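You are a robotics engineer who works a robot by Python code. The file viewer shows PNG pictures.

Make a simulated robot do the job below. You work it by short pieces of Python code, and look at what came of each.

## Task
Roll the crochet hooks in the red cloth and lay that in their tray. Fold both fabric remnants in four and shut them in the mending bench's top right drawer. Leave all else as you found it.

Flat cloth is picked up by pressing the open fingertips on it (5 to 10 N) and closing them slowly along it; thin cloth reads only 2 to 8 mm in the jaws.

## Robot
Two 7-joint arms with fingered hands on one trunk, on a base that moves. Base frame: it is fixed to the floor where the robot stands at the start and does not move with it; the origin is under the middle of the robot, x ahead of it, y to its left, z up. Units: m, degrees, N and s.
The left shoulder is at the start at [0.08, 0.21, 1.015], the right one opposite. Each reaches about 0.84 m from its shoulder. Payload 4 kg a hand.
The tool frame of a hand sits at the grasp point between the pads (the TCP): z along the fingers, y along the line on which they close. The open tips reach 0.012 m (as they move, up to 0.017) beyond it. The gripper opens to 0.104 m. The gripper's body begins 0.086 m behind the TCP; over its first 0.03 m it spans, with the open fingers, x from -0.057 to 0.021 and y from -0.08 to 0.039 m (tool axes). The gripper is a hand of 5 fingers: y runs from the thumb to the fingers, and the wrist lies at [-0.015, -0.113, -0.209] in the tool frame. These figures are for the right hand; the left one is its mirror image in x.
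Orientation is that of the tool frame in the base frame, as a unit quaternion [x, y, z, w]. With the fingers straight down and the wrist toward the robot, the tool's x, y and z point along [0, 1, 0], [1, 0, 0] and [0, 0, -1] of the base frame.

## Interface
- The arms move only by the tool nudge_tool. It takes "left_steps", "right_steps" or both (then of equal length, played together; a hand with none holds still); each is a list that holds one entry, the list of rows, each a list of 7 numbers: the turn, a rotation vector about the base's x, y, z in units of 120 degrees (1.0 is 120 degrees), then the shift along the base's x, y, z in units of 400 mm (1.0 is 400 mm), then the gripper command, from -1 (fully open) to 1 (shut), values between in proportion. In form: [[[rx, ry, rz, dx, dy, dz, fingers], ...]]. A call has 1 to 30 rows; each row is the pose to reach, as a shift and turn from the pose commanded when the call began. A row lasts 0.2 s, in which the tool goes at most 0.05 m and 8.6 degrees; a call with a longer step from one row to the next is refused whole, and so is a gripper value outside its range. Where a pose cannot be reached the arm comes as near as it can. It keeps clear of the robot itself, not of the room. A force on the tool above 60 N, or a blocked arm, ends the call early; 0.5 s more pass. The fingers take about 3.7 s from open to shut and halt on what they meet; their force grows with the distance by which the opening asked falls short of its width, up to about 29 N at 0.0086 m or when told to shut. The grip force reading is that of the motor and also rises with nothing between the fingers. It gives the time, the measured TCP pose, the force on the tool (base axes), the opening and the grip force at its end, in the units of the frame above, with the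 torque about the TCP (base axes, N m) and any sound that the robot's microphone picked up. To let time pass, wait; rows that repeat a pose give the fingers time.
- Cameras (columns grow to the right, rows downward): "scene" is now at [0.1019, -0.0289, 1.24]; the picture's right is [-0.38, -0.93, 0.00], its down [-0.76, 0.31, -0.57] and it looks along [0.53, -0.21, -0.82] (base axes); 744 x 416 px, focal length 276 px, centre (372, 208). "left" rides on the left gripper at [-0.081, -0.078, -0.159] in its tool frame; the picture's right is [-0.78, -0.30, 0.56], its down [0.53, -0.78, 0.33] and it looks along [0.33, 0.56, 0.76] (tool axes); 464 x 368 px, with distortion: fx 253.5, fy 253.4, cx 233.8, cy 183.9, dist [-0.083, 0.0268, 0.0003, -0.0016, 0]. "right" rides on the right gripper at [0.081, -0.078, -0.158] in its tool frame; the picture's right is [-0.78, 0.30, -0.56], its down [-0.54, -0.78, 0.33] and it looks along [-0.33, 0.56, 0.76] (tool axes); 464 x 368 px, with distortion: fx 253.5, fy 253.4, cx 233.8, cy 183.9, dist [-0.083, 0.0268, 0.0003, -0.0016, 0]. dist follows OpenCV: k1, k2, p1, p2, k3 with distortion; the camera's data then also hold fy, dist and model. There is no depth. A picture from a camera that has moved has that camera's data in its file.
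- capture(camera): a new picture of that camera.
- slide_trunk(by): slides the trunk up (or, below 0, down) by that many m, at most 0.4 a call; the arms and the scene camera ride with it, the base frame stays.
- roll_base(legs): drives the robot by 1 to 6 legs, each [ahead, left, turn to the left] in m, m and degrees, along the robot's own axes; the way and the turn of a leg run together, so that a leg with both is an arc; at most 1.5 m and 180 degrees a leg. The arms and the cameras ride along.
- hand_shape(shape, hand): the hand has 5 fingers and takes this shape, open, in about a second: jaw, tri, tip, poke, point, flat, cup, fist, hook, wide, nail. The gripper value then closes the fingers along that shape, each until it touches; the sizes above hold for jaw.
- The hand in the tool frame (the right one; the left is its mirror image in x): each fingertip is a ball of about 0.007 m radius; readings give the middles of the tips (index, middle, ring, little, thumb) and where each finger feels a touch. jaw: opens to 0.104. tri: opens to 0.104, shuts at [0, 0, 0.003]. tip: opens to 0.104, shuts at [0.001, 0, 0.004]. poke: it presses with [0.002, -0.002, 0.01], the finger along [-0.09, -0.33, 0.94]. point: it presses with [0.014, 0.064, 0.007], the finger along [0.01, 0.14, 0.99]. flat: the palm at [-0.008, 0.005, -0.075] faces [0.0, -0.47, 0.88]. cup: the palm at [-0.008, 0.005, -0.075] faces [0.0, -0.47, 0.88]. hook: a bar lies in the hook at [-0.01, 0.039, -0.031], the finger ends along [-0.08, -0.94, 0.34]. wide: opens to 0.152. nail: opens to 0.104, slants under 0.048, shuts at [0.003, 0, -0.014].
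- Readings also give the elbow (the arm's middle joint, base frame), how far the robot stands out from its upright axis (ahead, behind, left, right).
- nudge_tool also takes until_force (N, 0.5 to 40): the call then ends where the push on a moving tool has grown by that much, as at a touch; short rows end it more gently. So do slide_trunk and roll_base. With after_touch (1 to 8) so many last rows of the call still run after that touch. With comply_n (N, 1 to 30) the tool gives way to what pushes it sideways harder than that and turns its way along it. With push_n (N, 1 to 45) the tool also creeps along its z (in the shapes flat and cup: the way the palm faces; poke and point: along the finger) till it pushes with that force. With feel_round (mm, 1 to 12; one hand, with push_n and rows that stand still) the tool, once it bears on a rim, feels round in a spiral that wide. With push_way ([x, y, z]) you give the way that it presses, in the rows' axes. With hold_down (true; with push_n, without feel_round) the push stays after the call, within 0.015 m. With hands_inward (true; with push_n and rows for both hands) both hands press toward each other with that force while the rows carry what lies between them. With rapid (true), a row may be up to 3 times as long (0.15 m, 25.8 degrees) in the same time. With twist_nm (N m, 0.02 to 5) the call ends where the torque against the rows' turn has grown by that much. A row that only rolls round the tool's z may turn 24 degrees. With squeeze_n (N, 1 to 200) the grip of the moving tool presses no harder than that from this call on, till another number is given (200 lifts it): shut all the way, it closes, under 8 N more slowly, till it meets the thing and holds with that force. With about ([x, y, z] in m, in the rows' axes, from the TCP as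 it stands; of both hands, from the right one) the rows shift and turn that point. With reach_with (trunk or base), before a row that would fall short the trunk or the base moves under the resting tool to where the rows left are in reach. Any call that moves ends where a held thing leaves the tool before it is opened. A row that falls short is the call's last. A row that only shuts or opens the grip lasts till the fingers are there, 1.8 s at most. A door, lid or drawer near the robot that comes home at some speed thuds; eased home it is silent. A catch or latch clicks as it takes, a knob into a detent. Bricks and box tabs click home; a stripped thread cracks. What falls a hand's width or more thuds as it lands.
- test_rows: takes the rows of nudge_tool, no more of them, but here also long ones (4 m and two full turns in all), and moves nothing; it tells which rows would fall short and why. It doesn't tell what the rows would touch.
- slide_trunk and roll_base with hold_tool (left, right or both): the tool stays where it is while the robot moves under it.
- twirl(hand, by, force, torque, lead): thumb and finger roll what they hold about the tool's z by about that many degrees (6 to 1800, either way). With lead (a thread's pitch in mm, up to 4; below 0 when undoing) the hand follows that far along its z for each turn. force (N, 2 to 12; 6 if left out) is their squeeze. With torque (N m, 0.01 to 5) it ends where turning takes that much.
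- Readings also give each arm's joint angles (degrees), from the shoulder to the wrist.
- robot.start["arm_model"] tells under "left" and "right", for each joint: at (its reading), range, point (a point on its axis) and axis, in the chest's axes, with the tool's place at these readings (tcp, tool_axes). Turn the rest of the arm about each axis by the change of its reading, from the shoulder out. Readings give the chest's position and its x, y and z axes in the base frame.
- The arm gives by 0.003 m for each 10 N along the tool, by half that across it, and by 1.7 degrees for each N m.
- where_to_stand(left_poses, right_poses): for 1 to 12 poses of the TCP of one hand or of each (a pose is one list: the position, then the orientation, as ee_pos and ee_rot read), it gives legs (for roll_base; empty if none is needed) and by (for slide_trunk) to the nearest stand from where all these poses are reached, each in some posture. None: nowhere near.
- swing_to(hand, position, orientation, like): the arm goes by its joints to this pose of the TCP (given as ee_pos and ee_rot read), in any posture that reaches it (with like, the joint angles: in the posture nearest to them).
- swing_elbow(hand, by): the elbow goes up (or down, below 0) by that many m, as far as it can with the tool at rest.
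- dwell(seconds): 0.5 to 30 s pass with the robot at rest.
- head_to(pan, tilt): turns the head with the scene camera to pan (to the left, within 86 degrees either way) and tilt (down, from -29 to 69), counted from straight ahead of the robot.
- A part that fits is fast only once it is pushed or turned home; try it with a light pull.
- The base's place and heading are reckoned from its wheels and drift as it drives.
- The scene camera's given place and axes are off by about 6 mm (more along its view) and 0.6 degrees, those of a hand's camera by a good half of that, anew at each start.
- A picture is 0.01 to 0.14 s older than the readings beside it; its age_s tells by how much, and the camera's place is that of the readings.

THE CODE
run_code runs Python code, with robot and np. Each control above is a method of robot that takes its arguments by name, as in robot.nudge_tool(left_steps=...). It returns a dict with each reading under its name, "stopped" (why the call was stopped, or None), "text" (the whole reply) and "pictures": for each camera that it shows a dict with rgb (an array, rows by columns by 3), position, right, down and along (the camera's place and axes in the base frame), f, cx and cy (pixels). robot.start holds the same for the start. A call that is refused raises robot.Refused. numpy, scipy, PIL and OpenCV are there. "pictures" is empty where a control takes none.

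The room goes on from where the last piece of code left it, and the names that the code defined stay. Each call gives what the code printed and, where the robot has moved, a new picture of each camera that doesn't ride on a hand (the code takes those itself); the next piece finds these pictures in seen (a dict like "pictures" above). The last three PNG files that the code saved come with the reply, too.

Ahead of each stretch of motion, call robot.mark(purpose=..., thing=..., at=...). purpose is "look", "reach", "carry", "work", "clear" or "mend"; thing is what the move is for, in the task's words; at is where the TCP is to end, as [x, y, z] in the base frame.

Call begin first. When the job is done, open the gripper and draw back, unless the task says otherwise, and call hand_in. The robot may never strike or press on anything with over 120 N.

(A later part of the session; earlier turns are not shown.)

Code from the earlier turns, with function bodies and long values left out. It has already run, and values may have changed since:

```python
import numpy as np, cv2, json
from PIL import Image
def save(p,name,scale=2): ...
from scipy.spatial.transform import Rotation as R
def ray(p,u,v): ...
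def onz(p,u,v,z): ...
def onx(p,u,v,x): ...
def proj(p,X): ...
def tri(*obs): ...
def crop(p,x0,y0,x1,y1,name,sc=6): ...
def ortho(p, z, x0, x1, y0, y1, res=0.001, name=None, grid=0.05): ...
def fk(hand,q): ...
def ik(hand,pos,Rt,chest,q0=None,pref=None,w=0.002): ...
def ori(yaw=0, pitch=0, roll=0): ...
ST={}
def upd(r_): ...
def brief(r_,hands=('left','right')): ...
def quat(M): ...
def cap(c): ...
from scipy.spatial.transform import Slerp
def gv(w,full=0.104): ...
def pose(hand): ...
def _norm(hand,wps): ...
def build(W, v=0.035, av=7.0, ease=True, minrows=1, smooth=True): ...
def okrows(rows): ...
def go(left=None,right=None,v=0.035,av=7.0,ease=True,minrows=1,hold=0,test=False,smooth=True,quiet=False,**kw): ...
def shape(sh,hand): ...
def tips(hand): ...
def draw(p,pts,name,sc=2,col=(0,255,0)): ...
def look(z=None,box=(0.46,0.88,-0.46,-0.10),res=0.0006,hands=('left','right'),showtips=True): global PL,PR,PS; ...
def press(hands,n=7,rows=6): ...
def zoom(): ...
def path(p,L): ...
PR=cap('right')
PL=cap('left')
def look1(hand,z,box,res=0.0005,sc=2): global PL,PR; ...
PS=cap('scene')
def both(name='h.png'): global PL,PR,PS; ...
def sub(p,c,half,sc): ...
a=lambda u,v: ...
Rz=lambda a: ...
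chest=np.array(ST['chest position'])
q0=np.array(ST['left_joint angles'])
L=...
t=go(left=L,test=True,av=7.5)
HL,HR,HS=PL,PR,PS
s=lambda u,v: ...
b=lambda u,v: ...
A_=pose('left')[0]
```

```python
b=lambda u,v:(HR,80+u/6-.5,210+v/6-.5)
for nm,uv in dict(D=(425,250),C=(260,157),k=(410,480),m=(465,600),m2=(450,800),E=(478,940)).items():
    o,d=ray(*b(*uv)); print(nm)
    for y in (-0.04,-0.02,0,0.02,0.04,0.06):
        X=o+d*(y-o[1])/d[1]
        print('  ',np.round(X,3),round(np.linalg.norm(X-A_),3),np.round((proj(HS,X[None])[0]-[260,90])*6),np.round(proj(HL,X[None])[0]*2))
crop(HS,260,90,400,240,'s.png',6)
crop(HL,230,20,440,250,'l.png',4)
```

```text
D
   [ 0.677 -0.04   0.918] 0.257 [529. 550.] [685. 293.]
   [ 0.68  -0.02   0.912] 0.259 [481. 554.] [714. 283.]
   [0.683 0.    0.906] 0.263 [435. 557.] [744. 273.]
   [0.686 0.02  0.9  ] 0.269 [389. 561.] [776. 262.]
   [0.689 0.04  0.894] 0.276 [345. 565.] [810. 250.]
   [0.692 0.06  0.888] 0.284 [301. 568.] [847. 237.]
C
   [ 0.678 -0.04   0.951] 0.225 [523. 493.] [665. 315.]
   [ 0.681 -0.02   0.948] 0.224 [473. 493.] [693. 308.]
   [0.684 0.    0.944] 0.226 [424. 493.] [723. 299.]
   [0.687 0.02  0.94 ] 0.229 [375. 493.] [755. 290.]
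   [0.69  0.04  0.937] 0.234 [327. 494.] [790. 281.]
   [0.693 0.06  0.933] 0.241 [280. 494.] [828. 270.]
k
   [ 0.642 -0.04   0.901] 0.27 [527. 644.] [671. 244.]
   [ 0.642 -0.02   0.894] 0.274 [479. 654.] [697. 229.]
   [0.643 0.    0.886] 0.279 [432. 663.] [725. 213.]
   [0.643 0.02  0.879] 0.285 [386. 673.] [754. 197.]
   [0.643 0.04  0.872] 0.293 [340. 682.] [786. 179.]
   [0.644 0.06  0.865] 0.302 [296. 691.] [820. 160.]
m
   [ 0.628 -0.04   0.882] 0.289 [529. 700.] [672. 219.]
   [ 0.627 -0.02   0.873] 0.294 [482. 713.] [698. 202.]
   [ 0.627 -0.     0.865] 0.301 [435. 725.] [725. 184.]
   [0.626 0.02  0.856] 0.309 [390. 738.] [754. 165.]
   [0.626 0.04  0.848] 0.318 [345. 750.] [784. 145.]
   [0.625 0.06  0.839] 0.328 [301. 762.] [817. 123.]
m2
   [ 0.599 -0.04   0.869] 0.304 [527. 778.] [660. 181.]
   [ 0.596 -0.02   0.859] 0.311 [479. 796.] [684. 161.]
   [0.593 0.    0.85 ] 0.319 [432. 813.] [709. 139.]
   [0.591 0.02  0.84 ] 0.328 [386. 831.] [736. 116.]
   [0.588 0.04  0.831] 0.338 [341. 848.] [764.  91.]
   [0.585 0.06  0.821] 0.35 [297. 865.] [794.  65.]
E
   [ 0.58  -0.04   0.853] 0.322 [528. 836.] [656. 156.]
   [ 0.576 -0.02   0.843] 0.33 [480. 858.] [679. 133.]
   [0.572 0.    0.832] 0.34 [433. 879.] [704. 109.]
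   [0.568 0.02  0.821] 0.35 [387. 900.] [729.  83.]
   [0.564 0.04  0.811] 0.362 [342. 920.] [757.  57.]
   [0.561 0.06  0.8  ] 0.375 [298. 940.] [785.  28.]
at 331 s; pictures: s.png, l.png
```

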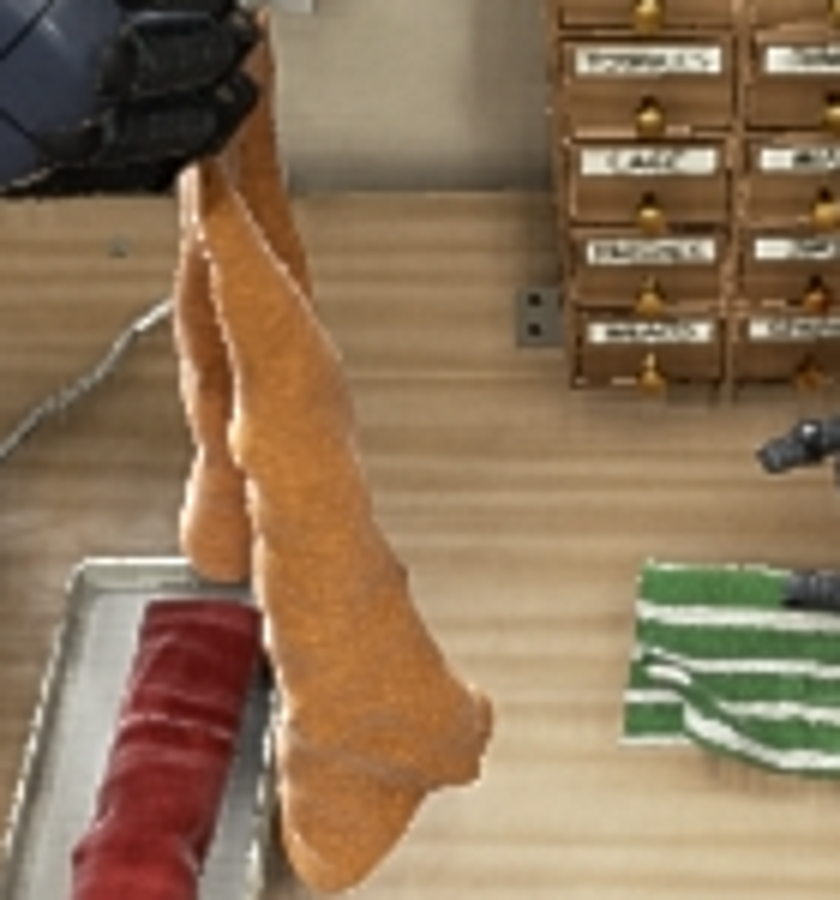

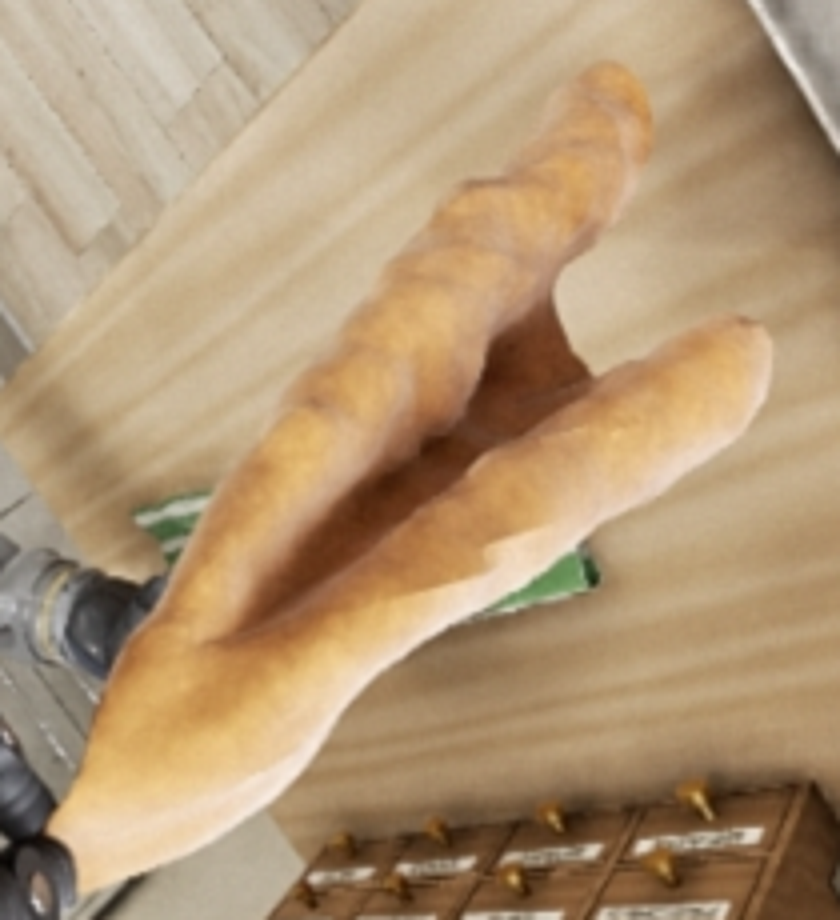

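```python
q0=np.array(ST['left_joint angles']); p0,R0_=pose('left')
for P_ in ([0.56,-0.03,1.165],[0.58,-0.10,1.15],[0.62,-0.10,1.15]):
  for yaw,pit,th in [(-70,55,128),(-60,55,140),(-55,45,150),(-45,45,165),(-80,55,128),(-70,60,140)]:
    q=q0.copy()
    for s_ in np.linspace(0,1,8)[1:]:
        Rt=ori(-35+(yaw+35)*s_,55+(pit-55)*s_)@Rz(128+(th-128)*s_)
        q,e,ea,pts=ik('left',p0+(np.array(P_)-p0)*s_,Rt,chest,q)
    ex=-Rt[:,0]
    print(P_,yaw,pit,th,np.round(q),round(e,4),round(ea,1),'exit',np.round(ex,2),round(np.degrees(np.arctan2(ex[1],ex[0]))),'n',round(np.degrees(np.arctan2(Rt[1,1],Rt[0,1]))))
ex=-R0_[:,0]; print(np.round(ex,2),round(np.degrees(np.arctan2(ex[1],ex[0]))),round(np.degrees(np.arctan2(R0_[1,1],R0_[0,1]))))
q0=np.array(ST['right_joint angles'])
for P_ in ([0.60,-0.06,0.90],[0.62,-0.13,0.89],[0.66,-0.13,0.89]):
  for yaw in (30,45,60,75):
    q,e,ea,pts=ik('right',np.array(P_),ori(yaw,0,85),chest,q0)
    print(P_,yaw,np.round(q),round(e,4),round(ea,1),np.round(pts[3],2),np.round(pts[5],2))
```

```text
[0.56, -0.03, 1.165] -70 55 128 [  34.   82.  -47.   87.  118. -111. -144.] 0.0 0.0 exit [ 0.42  0.64 -0.65] 56 n 176
[0.56, -0.03, 1.165] -60 55 140 [  36.   84.  -48.   95.  112. -107. -142.] 0.0 0.0 exit [ 0.48  0.7  -0.53] 56 n 176
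[0.56, -0.03, 1.165] -55 45 150 [  30.   92.  -52.   92.  111. -113. -140.] 0.0 0.0 exit [ 0.51  0.79 -0.35] 57 n 164
[0.56, -0.03, 1.165] -45 45 165 [  30.   96.  -54.   96.  106. -112. -139.] 0.0 0.0 exit [ 0.55  0.81 -0.18] 56 n 156
[0.56, -0.03, 1.165] -80 55 128 [  32.   85.  -51.   81.  122. -114. -155.] 0.0 0.0 exit [ 0.53  0.55 -0.65] 46 n 166
[0.56, -0.03, 1.165] -70 60 140 [  35.   81.  -47.   92.  113. -109. -155.] 0.0 0.0 exit [ 0.61  0.56 -0.56] 43 n 169
[0.58, -0.1, 1.15] -70 55 128 [  23.   82.  -52.   82.  112. -104. -144.] 0.0 0.0 exit [ 0.42  0.64 -0.65] 56 n 176
[0.58, -0.1, 1.15] -60 55 140 [  25.   85.  -53.   90.  106. -100. -141.] 0.0 0.0 exit [ 0.48  0.7  -0.53] 56 n 176
[0.58, -0.1, 1.15] -55 45 150 [  19.   93.  -57.   85.  106. -107. -139.] 0.0 0.0 exit [ 0.51  0.79 -0.35] 57 n 164
[0.58, -0.1, 1.15] -45 45 165 [  17.   97.  -61.   89.  101. -107. -137.] 0.0 0.0 exit [ 0.55  0.81 -0.18] 56 n 156
[0.58, -0.1, 1.15] -80 55 128 [  20.   83.  -52.   76.  114. -110. -154.] 0.0 0.0 exit [ 0.53  0.55 -0.65] 46 n 166
[0.58, -0.1, 1.15] -70 60 140 [  25.   82.  -52.   87.  108. -102. -154.] 0.0 0.0 exit [ 0.61  0.56 -0.56] 43 n 169
[0.62, -0.1, 1.15] -70 55 128 [  20.   84.  -52.   72.  110. -105. -151.] 0.0 0.0 exit [ 0.42  0.64 -0.65] 56 n 176
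[0.62, -0.1, 1.15] -60 55 140 [  22.   86.  -54.   80.  105. -101. -148.] 0.0 0.0 exit [ 0.48  0.7  -0.53] 56 n 176
[0.62, -0.1, 1.15] -55 45 150 [  17.   94.  -59.   75.  103. -108. -146.] 0.0 0.0 exit [ 0.51  0.79 -0.35] 57 n 164
[0.62, -0.1, 1.15] -45 45 165 [  16.   97.  -62.   80.   98. -107. -145.] 0.0 0.0 exit [ 0.55  0.81 -0.18] 56 n 156
[0.62, -0.1, 1.15] -80 55 128 [  17.   86.  -52.   64.  112. -112. -162.] 0.0 0.0 exit [ 0.53  0.55 -0.65] 46 n 166
[0.62, -0.1, 1.15] -70 60 140 [  22.   84.  -52.   77.  106. -103. -161.] 0.0 0.0 exit [ 0.61  0.56 -0.56] 43 n 169
[-0.02  0.76 -0.65] 91 -149
[0.6, -0.06, 0.9] 30 [ 32.  30. -58.  61. 116. -65. -13.] 0.0 0.0 [ 0.33 -0.4   0.94] [ 0.61 -0.3   0.9 ]
[0.6, -0.06, 0.9] 45 [ 18.  42. -54.  42. 123. -80. -20.] 0.0 0.0 [ 0.39 -0.38  0.98] [ 0.67 -0.29  0.9 ]
[0.6, -0.06, 0.9] 60 [  -2.   57.  -47.    8.  123. -101.  -32.] 0.0001 0.0 [ 0.46 -0.32  1.03] [ 0.72 -0.26  0.9 ]
[0.6, -0.06, 0.9] 75 [  -7.   61.  -50.    3.  121. -109.  -35.] 0.0292 3.9 [ 0.47 -0.3   1.05] [ 0.74 -0.24  0.93]
[0.62, -0.13, 0.89] 30 [ 35.  34. -56.  52. 119. -75. -17.] 0.0 0.0 [ 0.34 -0.42  0.95] [ 0.63 -0.37  0.89]
[0.62, -0.13, 0.89] 45 [ 20.  47. -52.  29. 123. -91. -25.] 0.0 0.0 [ 0.41 -0.39  0.99] [ 0.69 -0.36  0.89]
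[0.62, -0.13, 0.89] 60 [   4.   59.  -49.    3.  121. -107.  -36.] 0.0121 1.6 [ 0.46 -0.34  1.04] [ 0.73 -0.34  0.9 ]
[0.62, -0.13, 0.89] 75 [   1.   61.  -66.    3.  132. -114.  -38.] 0.042 5.3 [ 0.47 -0.33  1.06] [ 0.74 -0.31  0.93]
[0.66, -0.13, 0.89] 30 [ 25.  42. -51.  38. 123. -77. -21.] 0.0 0.0 [ 0.38 -0.41  0.97] [ 0.67 -0.37  0.89]
[0.66, -0.13, 0.89] 45 [  7.  58. -45.   3. 124. -98. -34.] 0.0033 0.5 [ 0.46 -0.35  1.03] [ 0.72 -0.36  0.9 ]
[0.66, -0.13, 0.89] 60 [   5.   60.  -49.    3.  122. -105.  -34.] 0.035 4.8 [ 0.47 -0.34  1.05] [ 0.74 -0.34  0.92]
[0.66, -0.13, 0.89] 75 [   2.   63.  -54.    3.  121. -112.  -36.] 0.0664 8.5 [ 0.48 -0.33  1.06] [ 0.75 -0.31  0.94]
at 331 s; pictures: none, as the robot has not moved
```

```python
robot.mark(purpose='reach',thing='orange fabric remnant (second corner)',at=[0.64,-0.14,0.905])
L=[((0.558,-0.045,1.165),ori(-76,56)@Rz(130),None)]
Rw=[((0.64,-0.14,0.905),ori(38,0,85),gv(0.06))]
t=go(left=L,right=Rw,test=True,minrows=14)
if t['text'].startswith('every row'):
    go(left=L,right=Rw,minrows=14)
    brief(robot.dwell(seconds=0.8),())
    both()
    save(PR,'r.png',3); save(PL,'l.png',2)
    crop(PS,280,110,440,280,'s.png',6)
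```

```text
every row is in reach
left fingertips at the last pose, as now bent (base frame): [[0.554, -0.044, 1.16], [0.544, -0.004, 1.205], [0.536, -0.007, 1.221], [0.529, -0.009, 1.231], [0.564, -0.047, 1.168]]
right fingertips at the last pose, as now bent (base frame): [[0.666, -0.115, 0.905], [0.667, -0.18, 0.9], [0.67, -0.189, 0.885], [0.674, -0.196, 0.874], [0.608, -0.161, 0.905]]
t 334.4 stopped None {}
  left pos [ 0.558  -0.0448  1.1653] F [-1.9, 0.7, 0.8] w 0.0088 gf 12.0 q [33.4, 86.5, -53.5, 85.0, 122.9, -108.0, -153.2] elb [0.453, 0.289, 1.175]
  right pos [ 0.6404 -0.1401  0.9051] F [-0.9, -3.2, 3.9] w 0.0598 gf 0.0 q [26.3, 45.1, -54.2, 37.9, 124.8, -84.7, -20.7] elb [0.389, -0.414, 0.985]
  extra {"left joints allow a turn about the tool's z of": [30.0, -170.0], "right joints allow a turn about the tool's z of": [110.0, -20.0]}
t 335.4 stopped None {}
  extra {'left_mean force': [-2.05, 0.67, 0.82], 'right_mean force': [-1.01, -3.07, 3.67]}
at 336 s; pictures: scene, r.png, l.png, s.png
```

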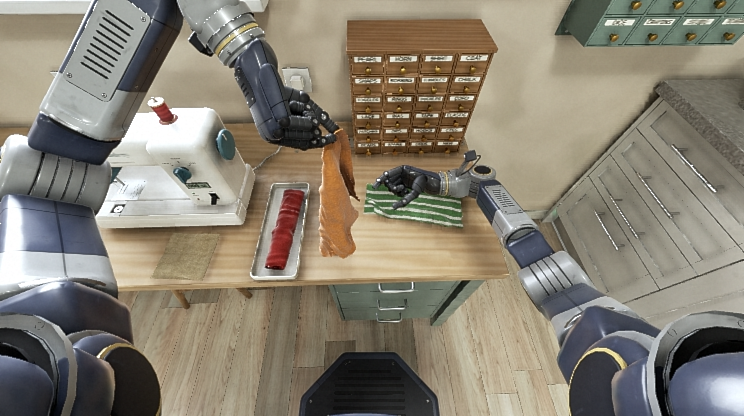

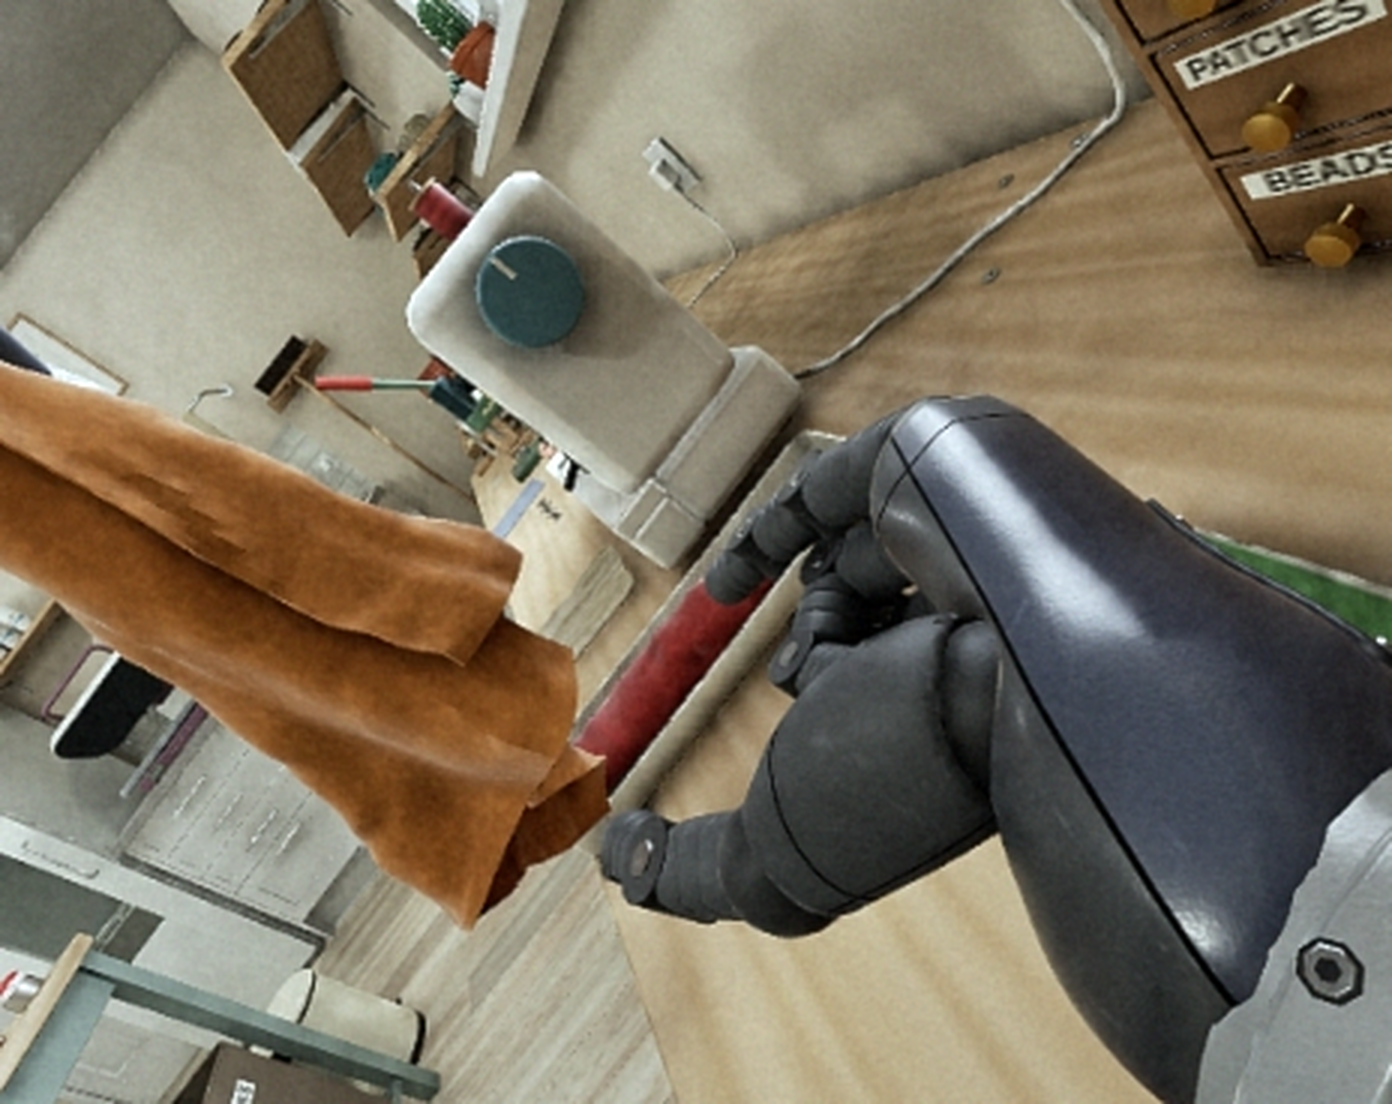

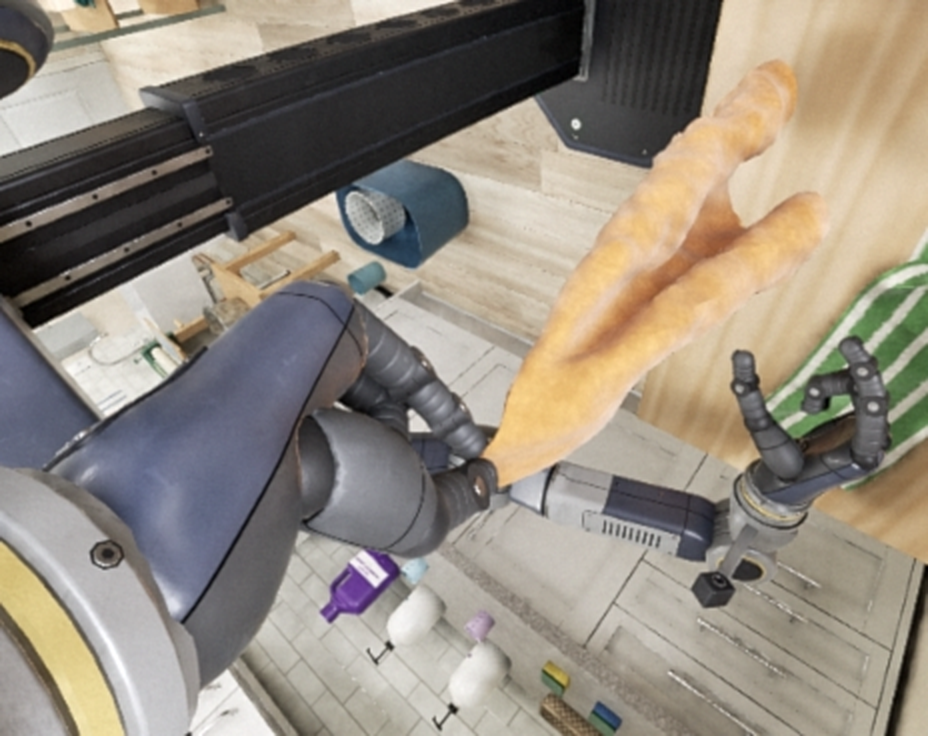

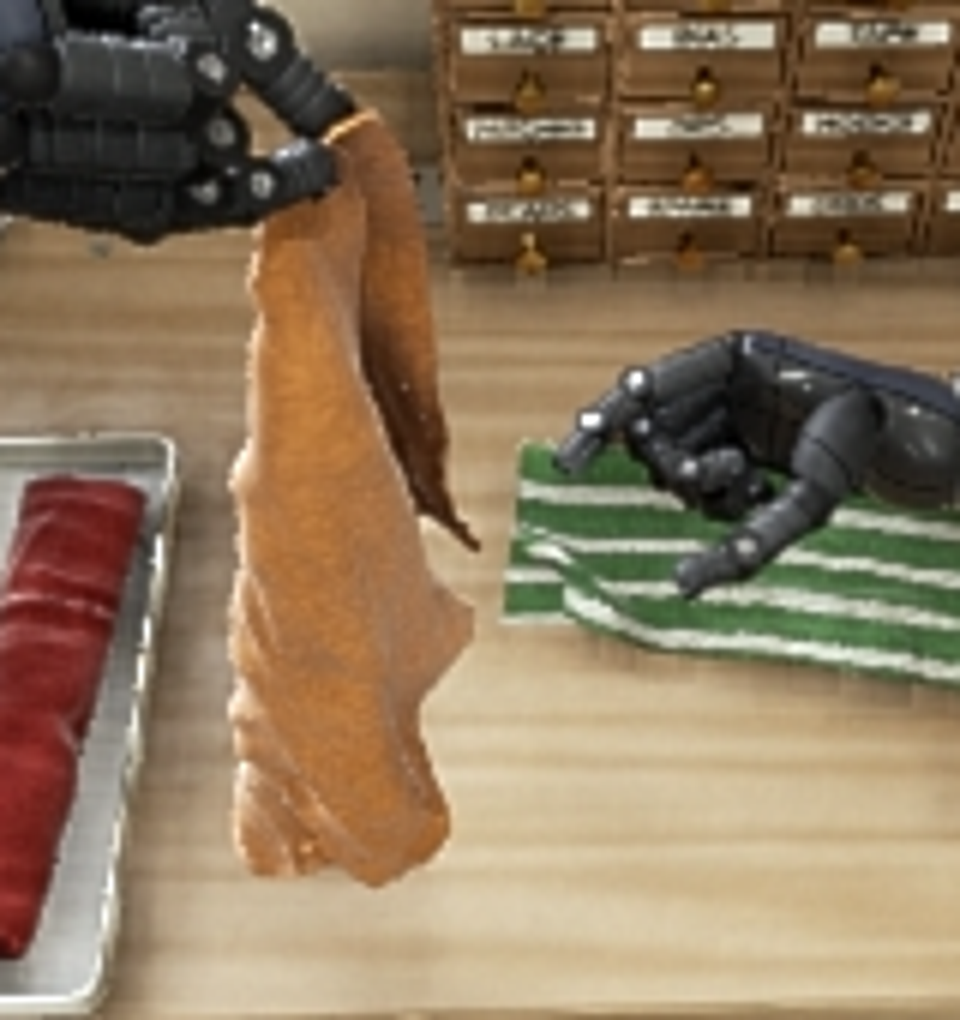

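```python
ims=[];PP=[]
for i in range(3):
    r_=cap('right'); s_=cap('scene'); PP.append((r_,s_))
    a_=cv2.resize(r_['rgb'][150:270,90:210],None,fx=5,fy=5,interpolation=cv2.INTER_CUBIC)
    b_=cv2.resize(s_['rgb'][170:230,320:380],None,fx=10,fy=10,interpolation=cv2.INTER_CUBIC)
    ims.append(np.vstack([a_,b_]))
Image.fromarray(np.hstack(ims)).save('a.png')
```

```text
at 336 s; pictures: a.png
```

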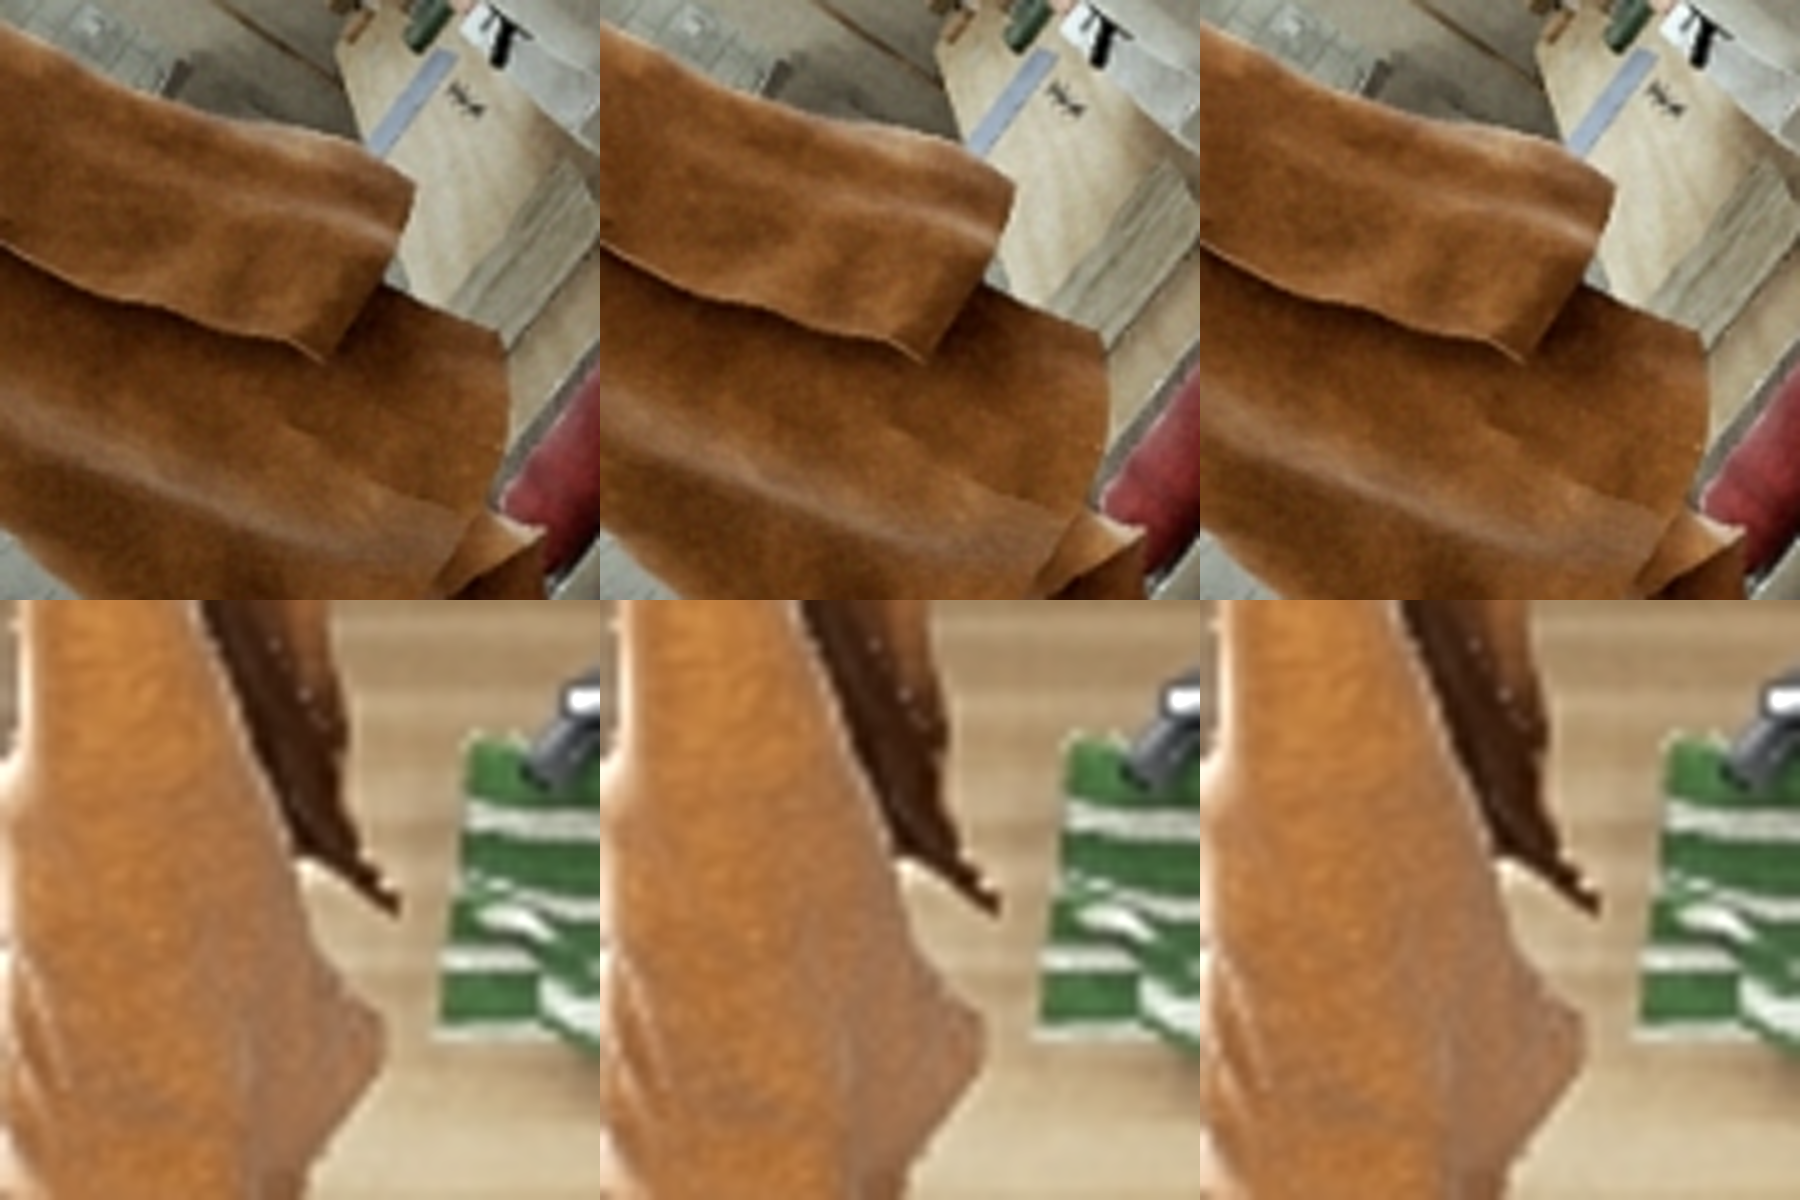

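```python
HR,HS=PP[0]; HL=PL
b=lambda u,v:(HR,90+u/5-.5,150+v/5-.5)
s=lambda u,v:(HS,320+u/10-.5,170+(v-600)/10-.5)
A_=pose('left')[0]
for nm,o in dict(C=(s(402,915),b(325,362)),C2=(s(310,855),b(395,245)),Df=(s(385,1030),b(480,512)),Df2=(s(385,1030),b(435,590)),Df3=(s(385,1030),b(500,335))).items():
    X,e=tri(*o); print(nm,np.round(X,3),np.round(e[0],4),round(np.linalg.norm(X-A_),3))
for nm,uv in dict(C=(325,362),e1=(290,340),e2=(130,300),e3=(0,240),bot1=(395,245),bot2=(415,185),D=(500,335),Df=(480,512),Df2=(435,590)).items():
    o,d=ray(*b(*uv)); print(nm)
    for y in (-0.09,-0.07,-0.05,-0.03,-0.01):
        X=o+d*(y-o[1])/d[1]
        print('  ',np.round(X,3),round(np.linalg.norm(X-A_),3),np.round((proj(HS,X[None])[0]+.5-[320,170])*10+[0,600]),np.round(proj(HL,X[None])[0]*2))
print(np.round((proj(HS,tips('right')[[0,4]])+.5-[280,110])*6), np.round((proj(HS,tips('left')[[0,4]])+.5-[280,110])*6))
```

```text
C [ 0.597 -0.073  0.941] 0.0037 0.229
C2 [ 0.617 -0.051  0.938] 0.0024 0.235
Df [ 0.59  -0.07   0.899] 0.0086 0.27
Df2 [ 0.58  -0.075  0.904] 0.0159 0.264
Df3 [ 0.606 -0.062  0.904] 0.0094 0.266
C
   [ 0.599 -0.09   0.943] 0.231 [487. 916.] [751. 303.]
   [ 0.592 -0.07   0.938] 0.231 [396. 954.] [753. 269.]
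   [ 0.586 -0.05   0.933] 0.234 [305. 993.] [756. 234.]
   [ 0.579 -0.03   0.928] 0.239 [ 214. 1031.] [758. 198.]
   [ 0.573 -0.01   0.922] 0.246 [ 123. 1069.] [761. 159.]
e1
   [ 0.599 -0.09   0.951] 0.223 [487. 895.] [747. 308.]
   [ 0.593 -0.07   0.946] 0.224 [394. 932.] [749. 275.]
   [ 0.586 -0.05   0.942] 0.226 [302. 969.] [751. 240.]
   [ 0.579 -0.03   0.937] 0.23 [ 210. 1006.] [753. 204.]
   [ 0.573 -0.01   0.932] 0.236 [ 117. 1042.] [755. 165.]
e2
   [ 0.591 -0.09   0.976] 0.197 [485. 854.] [719. 324.]
   [ 0.583 -0.07   0.974] 0.194 [388. 888.] [717. 292.]
   [ 0.576 -0.05   0.972] 0.194 [290. 923.] [716. 258.]
   [ 0.569 -0.03   0.97 ] 0.196 [191. 958.] [714. 221.]
   [ 0.561 -0.01   0.968] 0.201 [ 91. 994.] [712. 182.]
e3
   [ 0.588 -0.09   0.999] 0.176 [483. 796.] [700. 342.]
   [ 0.581 -0.07   0.998] 0.17 [382. 826.] [697. 311.]
   [ 0.573 -0.05   0.998] 0.168 [280. 857.] [693. 277.]
   [ 0.566 -0.03   0.998] 0.168 [175. 888.] [688. 241.]
   [ 0.558 -0.01   0.998] 0.171 [ 69. 919.] [683. 202.]
bot1
   [ 0.624 -0.09   0.946] 0.233 [488. 820.] [788. 320.]
   [ 0.619 -0.07   0.941] 0.234 [399. 849.] [796. 287.]
   [ 0.615 -0.05   0.936] 0.236 [310. 877.] [804. 253.]
   [ 0.61  -0.03   0.931] 0.24 [221. 906.] [812. 216.]
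   [ 0.606 -0.01   0.926] 0.246 [133. 934.] [820. 177.]
bot2
   [ 0.634 -0.09   0.95 ] 0.233 [488. 772.] [805. 330.]
   [ 0.631 -0.07   0.945] 0.233 [400. 796.] [814. 298.]
   [ 0.628 -0.05   0.941] 0.235 [311. 821.] [825. 264.]
   [ 0.624 -0.03   0.936] 0.239 [223. 845.] [836. 227.]
   [ 0.621 -0.01   0.931] 0.245 [136. 869.] [847. 188.]
D
   [ 0.62 -0.09  0.92] 0.257 [489. 901.] [795. 297.]
   [ 0.616 -0.07   0.913] 0.26 [403. 935.] [803. 264.]
   [ 0.611 -0.05   0.906] 0.265 [317. 970.] [811. 229.]
   [ 0.606 -0.03   0.898] 0.272 [ 233. 1004.] [819. 192.]
   [ 0.602 -0.01   0.891] 0.28 [ 149. 1038.] [827. 154.]
Df
   [ 0.589 -0.09   0.901] 0.27 [ 489. 1058.] [757. 268.]
   [ 0.582 -0.07   0.892] 0.275 [ 402. 1106.] [760. 233.]
   [ 0.574 -0.05   0.883] 0.283 [ 316. 1154.] [763. 198.]
   [ 0.567 -0.03   0.874] 0.292 [ 231. 1202.] [766. 162.]
   [ 0.559 -0.01   0.865] 0.302 [ 147. 1249.] [768. 125.]
Df2
   [ 0.572 -0.09   0.899] 0.271 [ 488. 1130.] [733. 257.]
   [ 0.562 -0.07   0.889] 0.277 [ 400. 1186.] [734. 223.]
   [ 0.553 -0.05   0.88 ] 0.285 [ 313. 1241.] [734. 188.]
   [ 0.544 -0.03   0.871] 0.295 [ 226. 1296.] [734. 152.]
   [ 0.535 -0.01   0.862] 0.307 [ 140. 1350.] [733. 116.]
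[[595. 471.]
 [716. 588.]] [[330. 169.]
 [339. 113.]]
at 336 s; pictures: none, as the robot has not moved
```

```python
robot.mark(purpose='reach',thing='orange fabric remnant (second corner)',at=[0.607,-0.069,0.957])
Rg=ori(-10,0,80)
Rw=[((0.615,-0.135,0.945),ori(5,0,82),gv(0.042)),((0.602,-0.108,0.96),Rg,gv(0.036))]
go(right=Rw,v=0.02)
def view(name='a.png'):
    r_=cap('right'); s_=cap('scene'); l_=cap('left')
    global PR,PS,PL
    PR,PS,PL=r_,s_,l_
    a_=cv2.resize(r_['rgb'][150:310,130:290],None,fx=5,fy=5,interpolation=cv2.INTER_CUBIC)
    b_=cv2.resize(s_['rgb'][155:235,320:400],None,fx=10,fy=10,interpolation=cv2.INTER_CUBIC)
    Image.fromarray(np.hstack([a_,b_])).save(name)
view()
```

```text
t 338.7 stopped None {}
  right pos [ 0.6023 -0.1075  0.9602] F [-2.4, -3.9, 5.0] w 0.0371 gf 0.0 q [73.3, -18.0, -62.8, 106.5, 59.4, -58.2, 8.1] elb [0.167, -0.218, 0.924]
  extra {"right joints allow a turn about the tool's z of": [40.0, -180.0]}
at 340 s; pictures: scene, a.png
```

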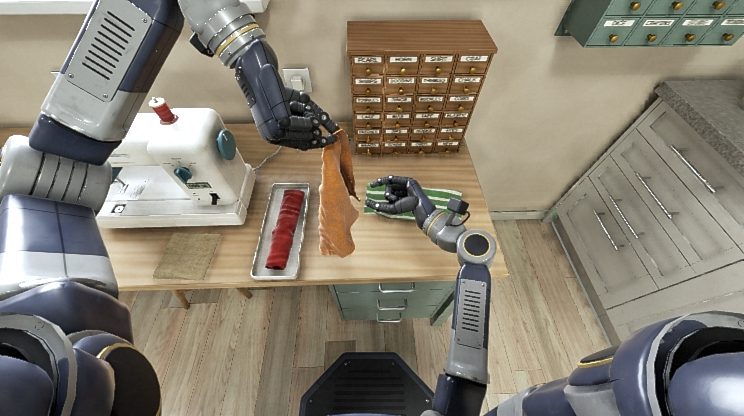

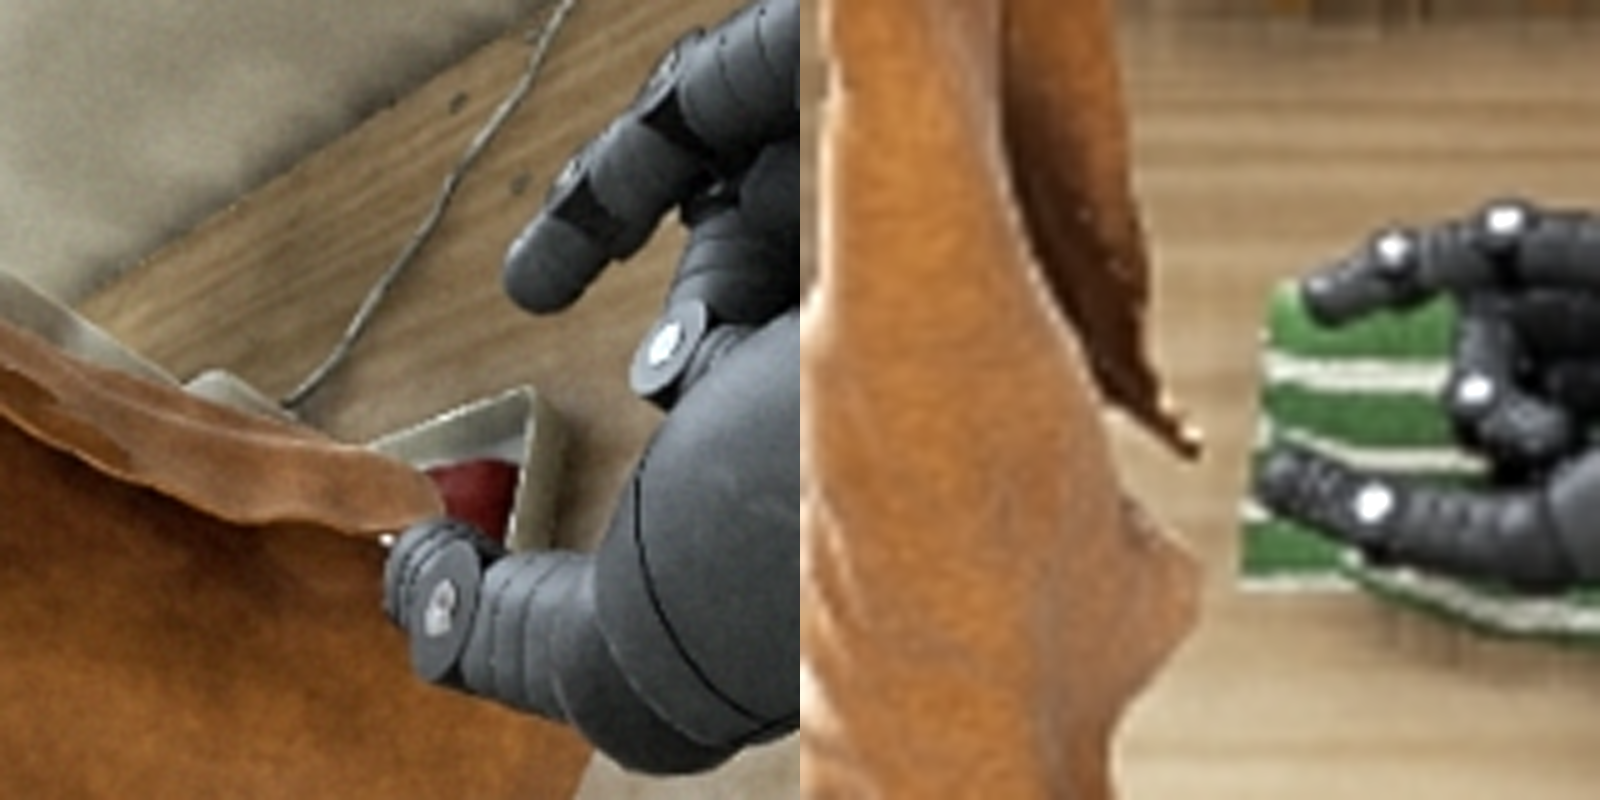

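```python
c=lambda u,v:(PR,130+u/5-.5,150+v/5-.5)
print(tri(b(325,362),c(385,540)), tri(b(325,362),c(385,540),(PS,320+40.2+4-.5,170+31.5+1.5-.5)))
print(tri(b(130,300),c(240,522)))
print(tri(b(415,185),c(440,490)))
print(tips('right'), np.round((proj(PS,tips('right')[[0,4]])+.5-[320,155])*10+[800,0]))
```

```text
(array([ 0.5939, -0.0667,  0.9412]), [0.004468023253314508, 0.004468023253314513]) (array([ 0.5937, -0.0762,  0.9449]), [0.005281578801436487, 0.006810203330374955, 0.0035953105613233034])
(array([ 0.5832, -0.0683,  0.9746]), [0.0005776773399729432, 0.0005776773399730225])
(array([ 0.6227, -0.0514,  0.9335]), [0.008649592997059224, 0.008649592997058963])
[[ 0.6275 -0.1079  0.959 ]
 [ 0.59   -0.1537  0.9599]
 [ 0.5847 -0.1649  0.9456]
 [ 0.5833 -0.1723  0.936 ]
 [ 0.5774 -0.0995  0.9596]] [[1371.  321.]
 [1332.  504.]]
at 340 s; pictures: none, as the robot has not moved
```

```python
go(right=[((0.604,-0.063,0.957),Rg,None)],v=0.012)
view()
```

```text
t 342.2 stopped None {}
  right pos [ 0.6037 -0.064   0.9569] F [-1.7, -5.8, 5.0] w 0.0374 gf 0.0 q [72.5, -21.1, -68.6, 104.5, 55.1, -51.7, 8.1] elb [0.161, -0.2059, 0.929]
  extra {"right joints allow a turn about the tool's z of": [60.0, -50.0]}
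at 343 s; pictures: scene, a.png
```

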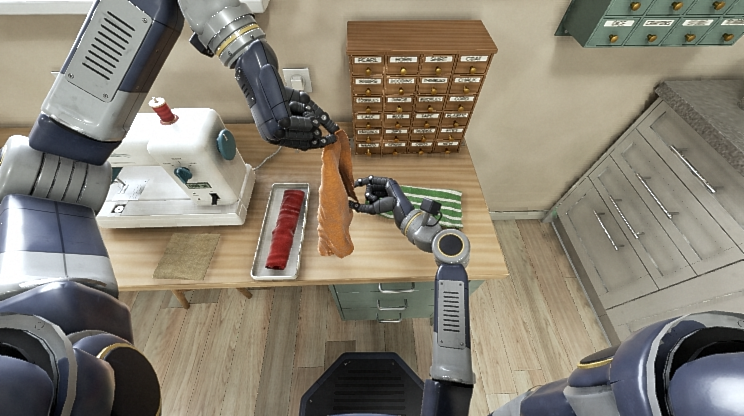

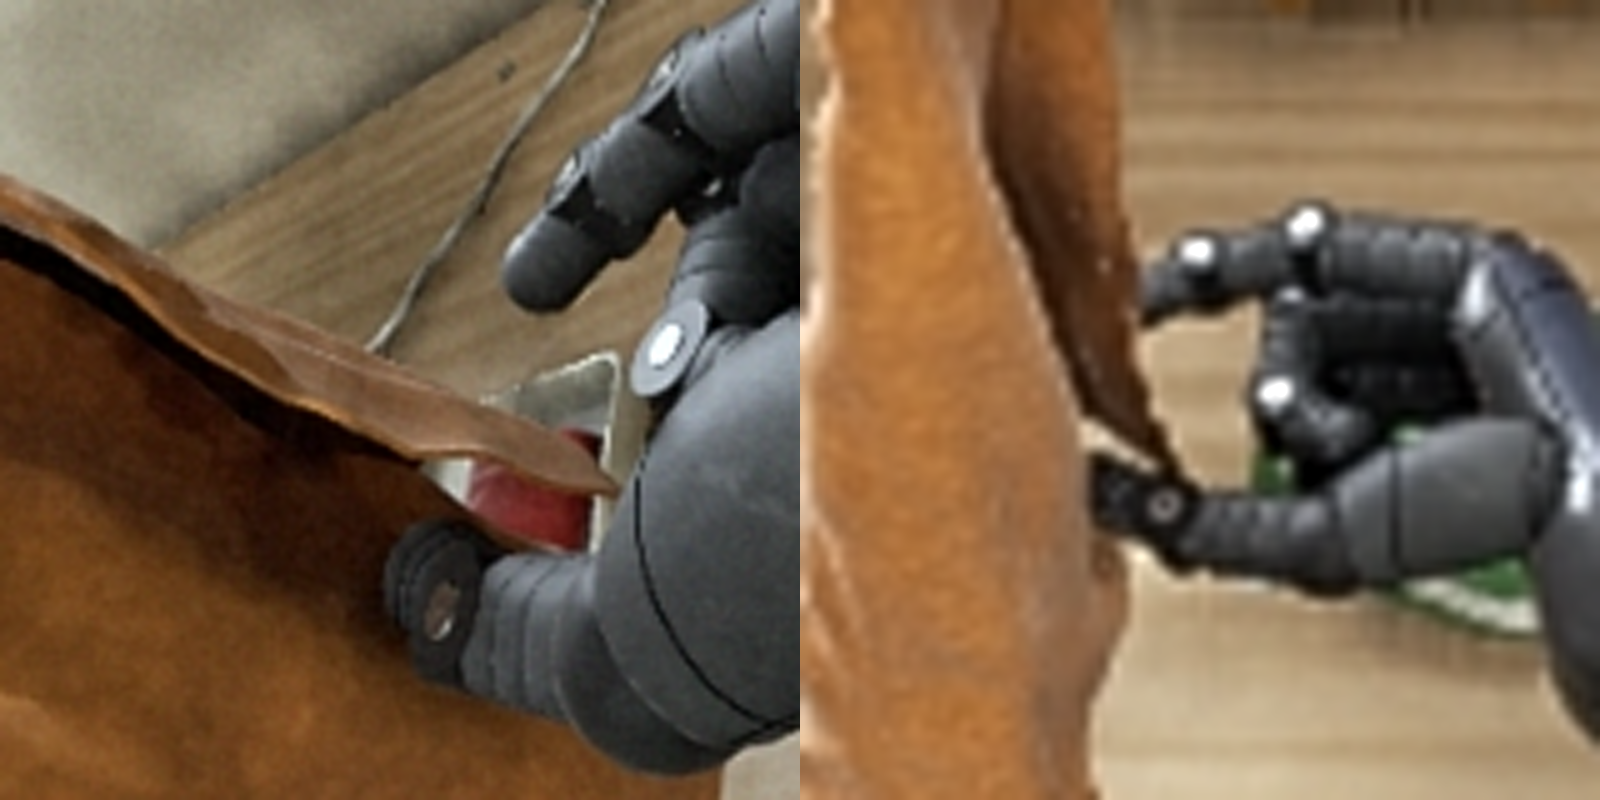

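```python
robot.mark(purpose='work',thing='orange fabric remnant (pinch second corner)',at=[0.604,-0.059,0.956])
go(right=[((0.604,-0.059,0.956),Rg,1.0)],minrows=6,hold=3,squeeze_n=12)
view()
```

```text
t 346.5 stopped None {}
  right pos [ 0.6039 -0.0593  0.9557] F [-1.5, -4.7, 5.2] w 0.0 gf 11.4 q [72.3, -21.4, -68.9, 103.9, 55.4, -50.9, 7.7] elb [0.16, -0.205, 0.93]
  extra {'left_mean force': [-3.06, -0.01, 1.36], 'right_mean force': [-1.48, -4.57, 5.06], "right joints allow a turn about the tool's z of": [60.0, -50.0]}
at 346 s; pictures: scene, a.png
```

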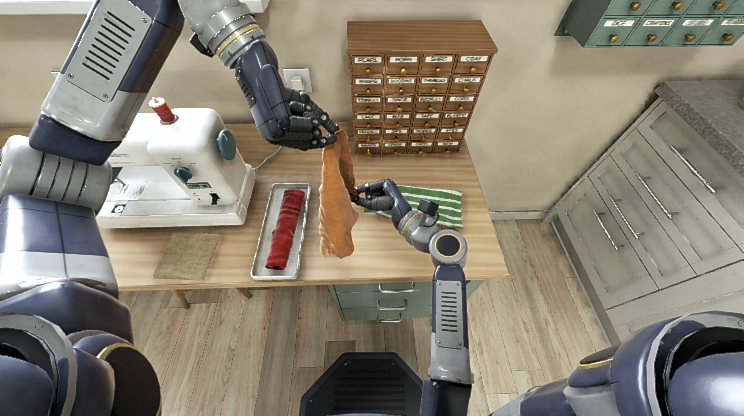

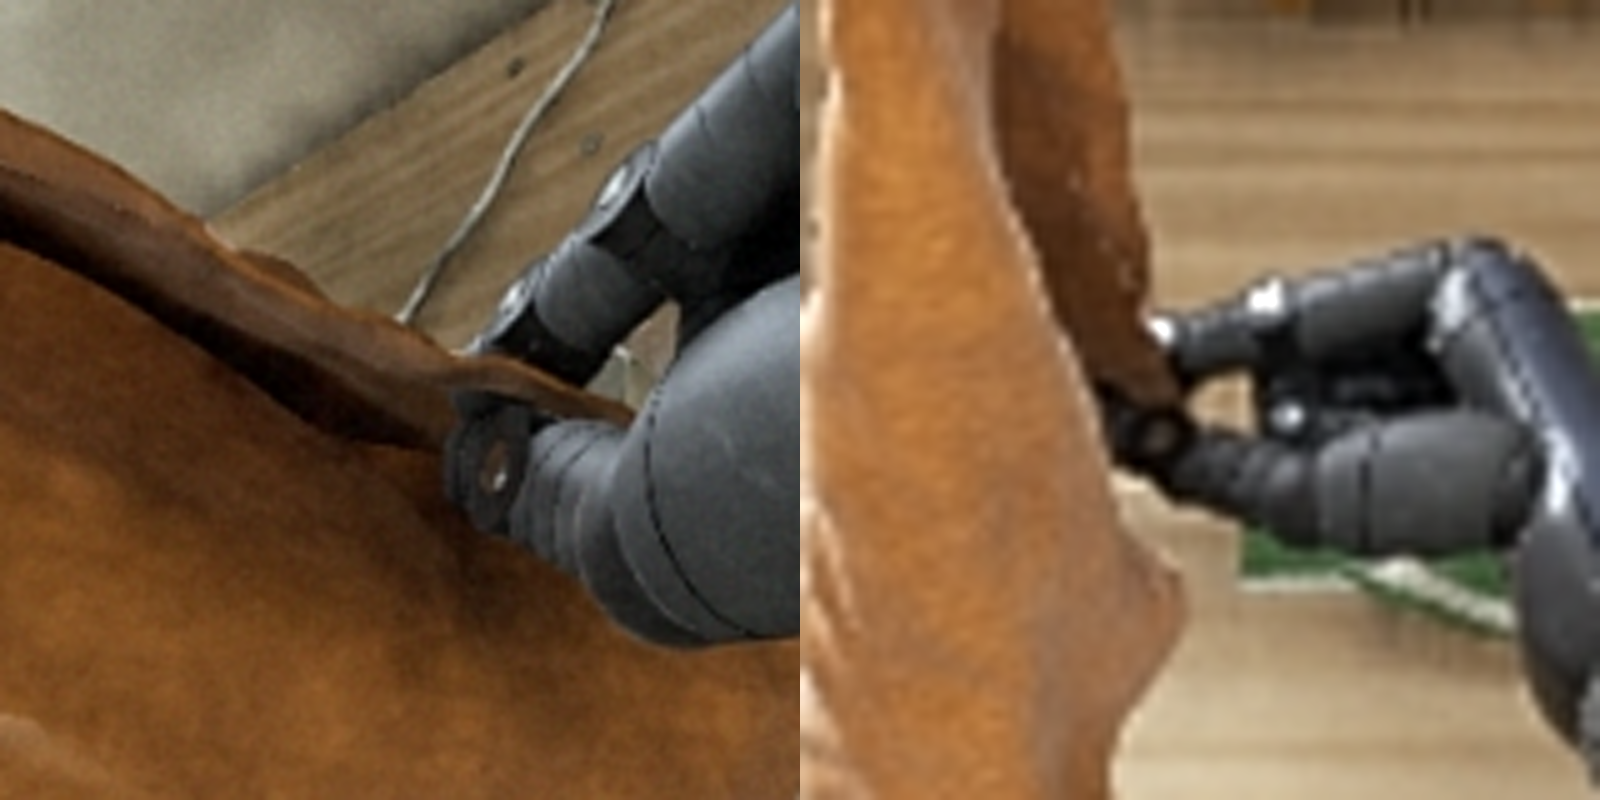

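```python
robot.mark(purpose='work',thing='orange fabric remnant (spread it between the hands)',at=[0.57,-0.215,1.09])
pl,Rl=pose('left');pr,Rr=pose('right')
pl1=np.array([0.57,-0.012,1.09]); Rr1=ori(5,28,12)
d0=pr-pl; r0=np.linalg.norm(d0); print(r0)
sl=Slerp([0,1],R.from_matrix(np.array([Rr,Rr1])))
L=[];Rw=[]
for s_,rad in zip((0.2,0.4,0.6,0.8,1.0),(0.205,0.2,0.2,0.2,0.203)):
    a=np.radians(4+86*s_)
    d=np.array([0.215*(1-s_),-np.sin(a),-np.cos(a)]); d*=rad/np.linalg.norm(d)
    p=pl+(pl1-pl)*s_
    L.append((p,None,None)); Rw.append((p+d,sl(s_).as_matrix(),None))
t=go(left=L,right=Rw,test=True,v=0.022)
if t['text'].startswith('every row'):
    go(left=L,right=Rw,v=0.022)
    both(); crop(PS,280,100,460,280,'s.png',5)
```

```text
0.21512600958508019
every row is in reach
left fingertips at the last pose, as now bent (base frame): [[0.567, -0.012, 1.084], [0.556, 0.028, 1.13], [0.548, 0.025, 1.145], [0.541, 0.023, 1.156], [0.576, -0.015, 1.093]]
right fingertips at the last pose, as now bent (base frame): [[0.575, -0.211, 1.089], [0.543, -0.237, 1.137], [0.541, -0.255, 1.138], [0.541, -0.268, 1.141], [0.566, -0.216, 1.084]]
t 349.6 stopped None {}
  left pos [ 0.5699 -0.0126  1.0902] F [-1.5, 1.0, 1.8] w 0.0088 gf 12.3 q [39.3, 76.5, -59.0, 87.0, 115.0, -107.8, -163.4] elb [0.425, 0.307, 1.126]
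  right pos [ 0.5701 -0.2146  1.0907] F [-2.1, -2.6, 0.0] w 0.0 gf 11.3 q [47.4, 40.7, -59.0, 140.2, 22.0, -88.9, 40.0] elb [0.328, -0.459, 0.972]
  extra {"left joints allow a turn about the tool's z of": [10.0, -190.0], "right joints allow a turn about the tool's z of": [30.0, -250.0]}
at 351 s; pictures: scene, h.png, s.png
```

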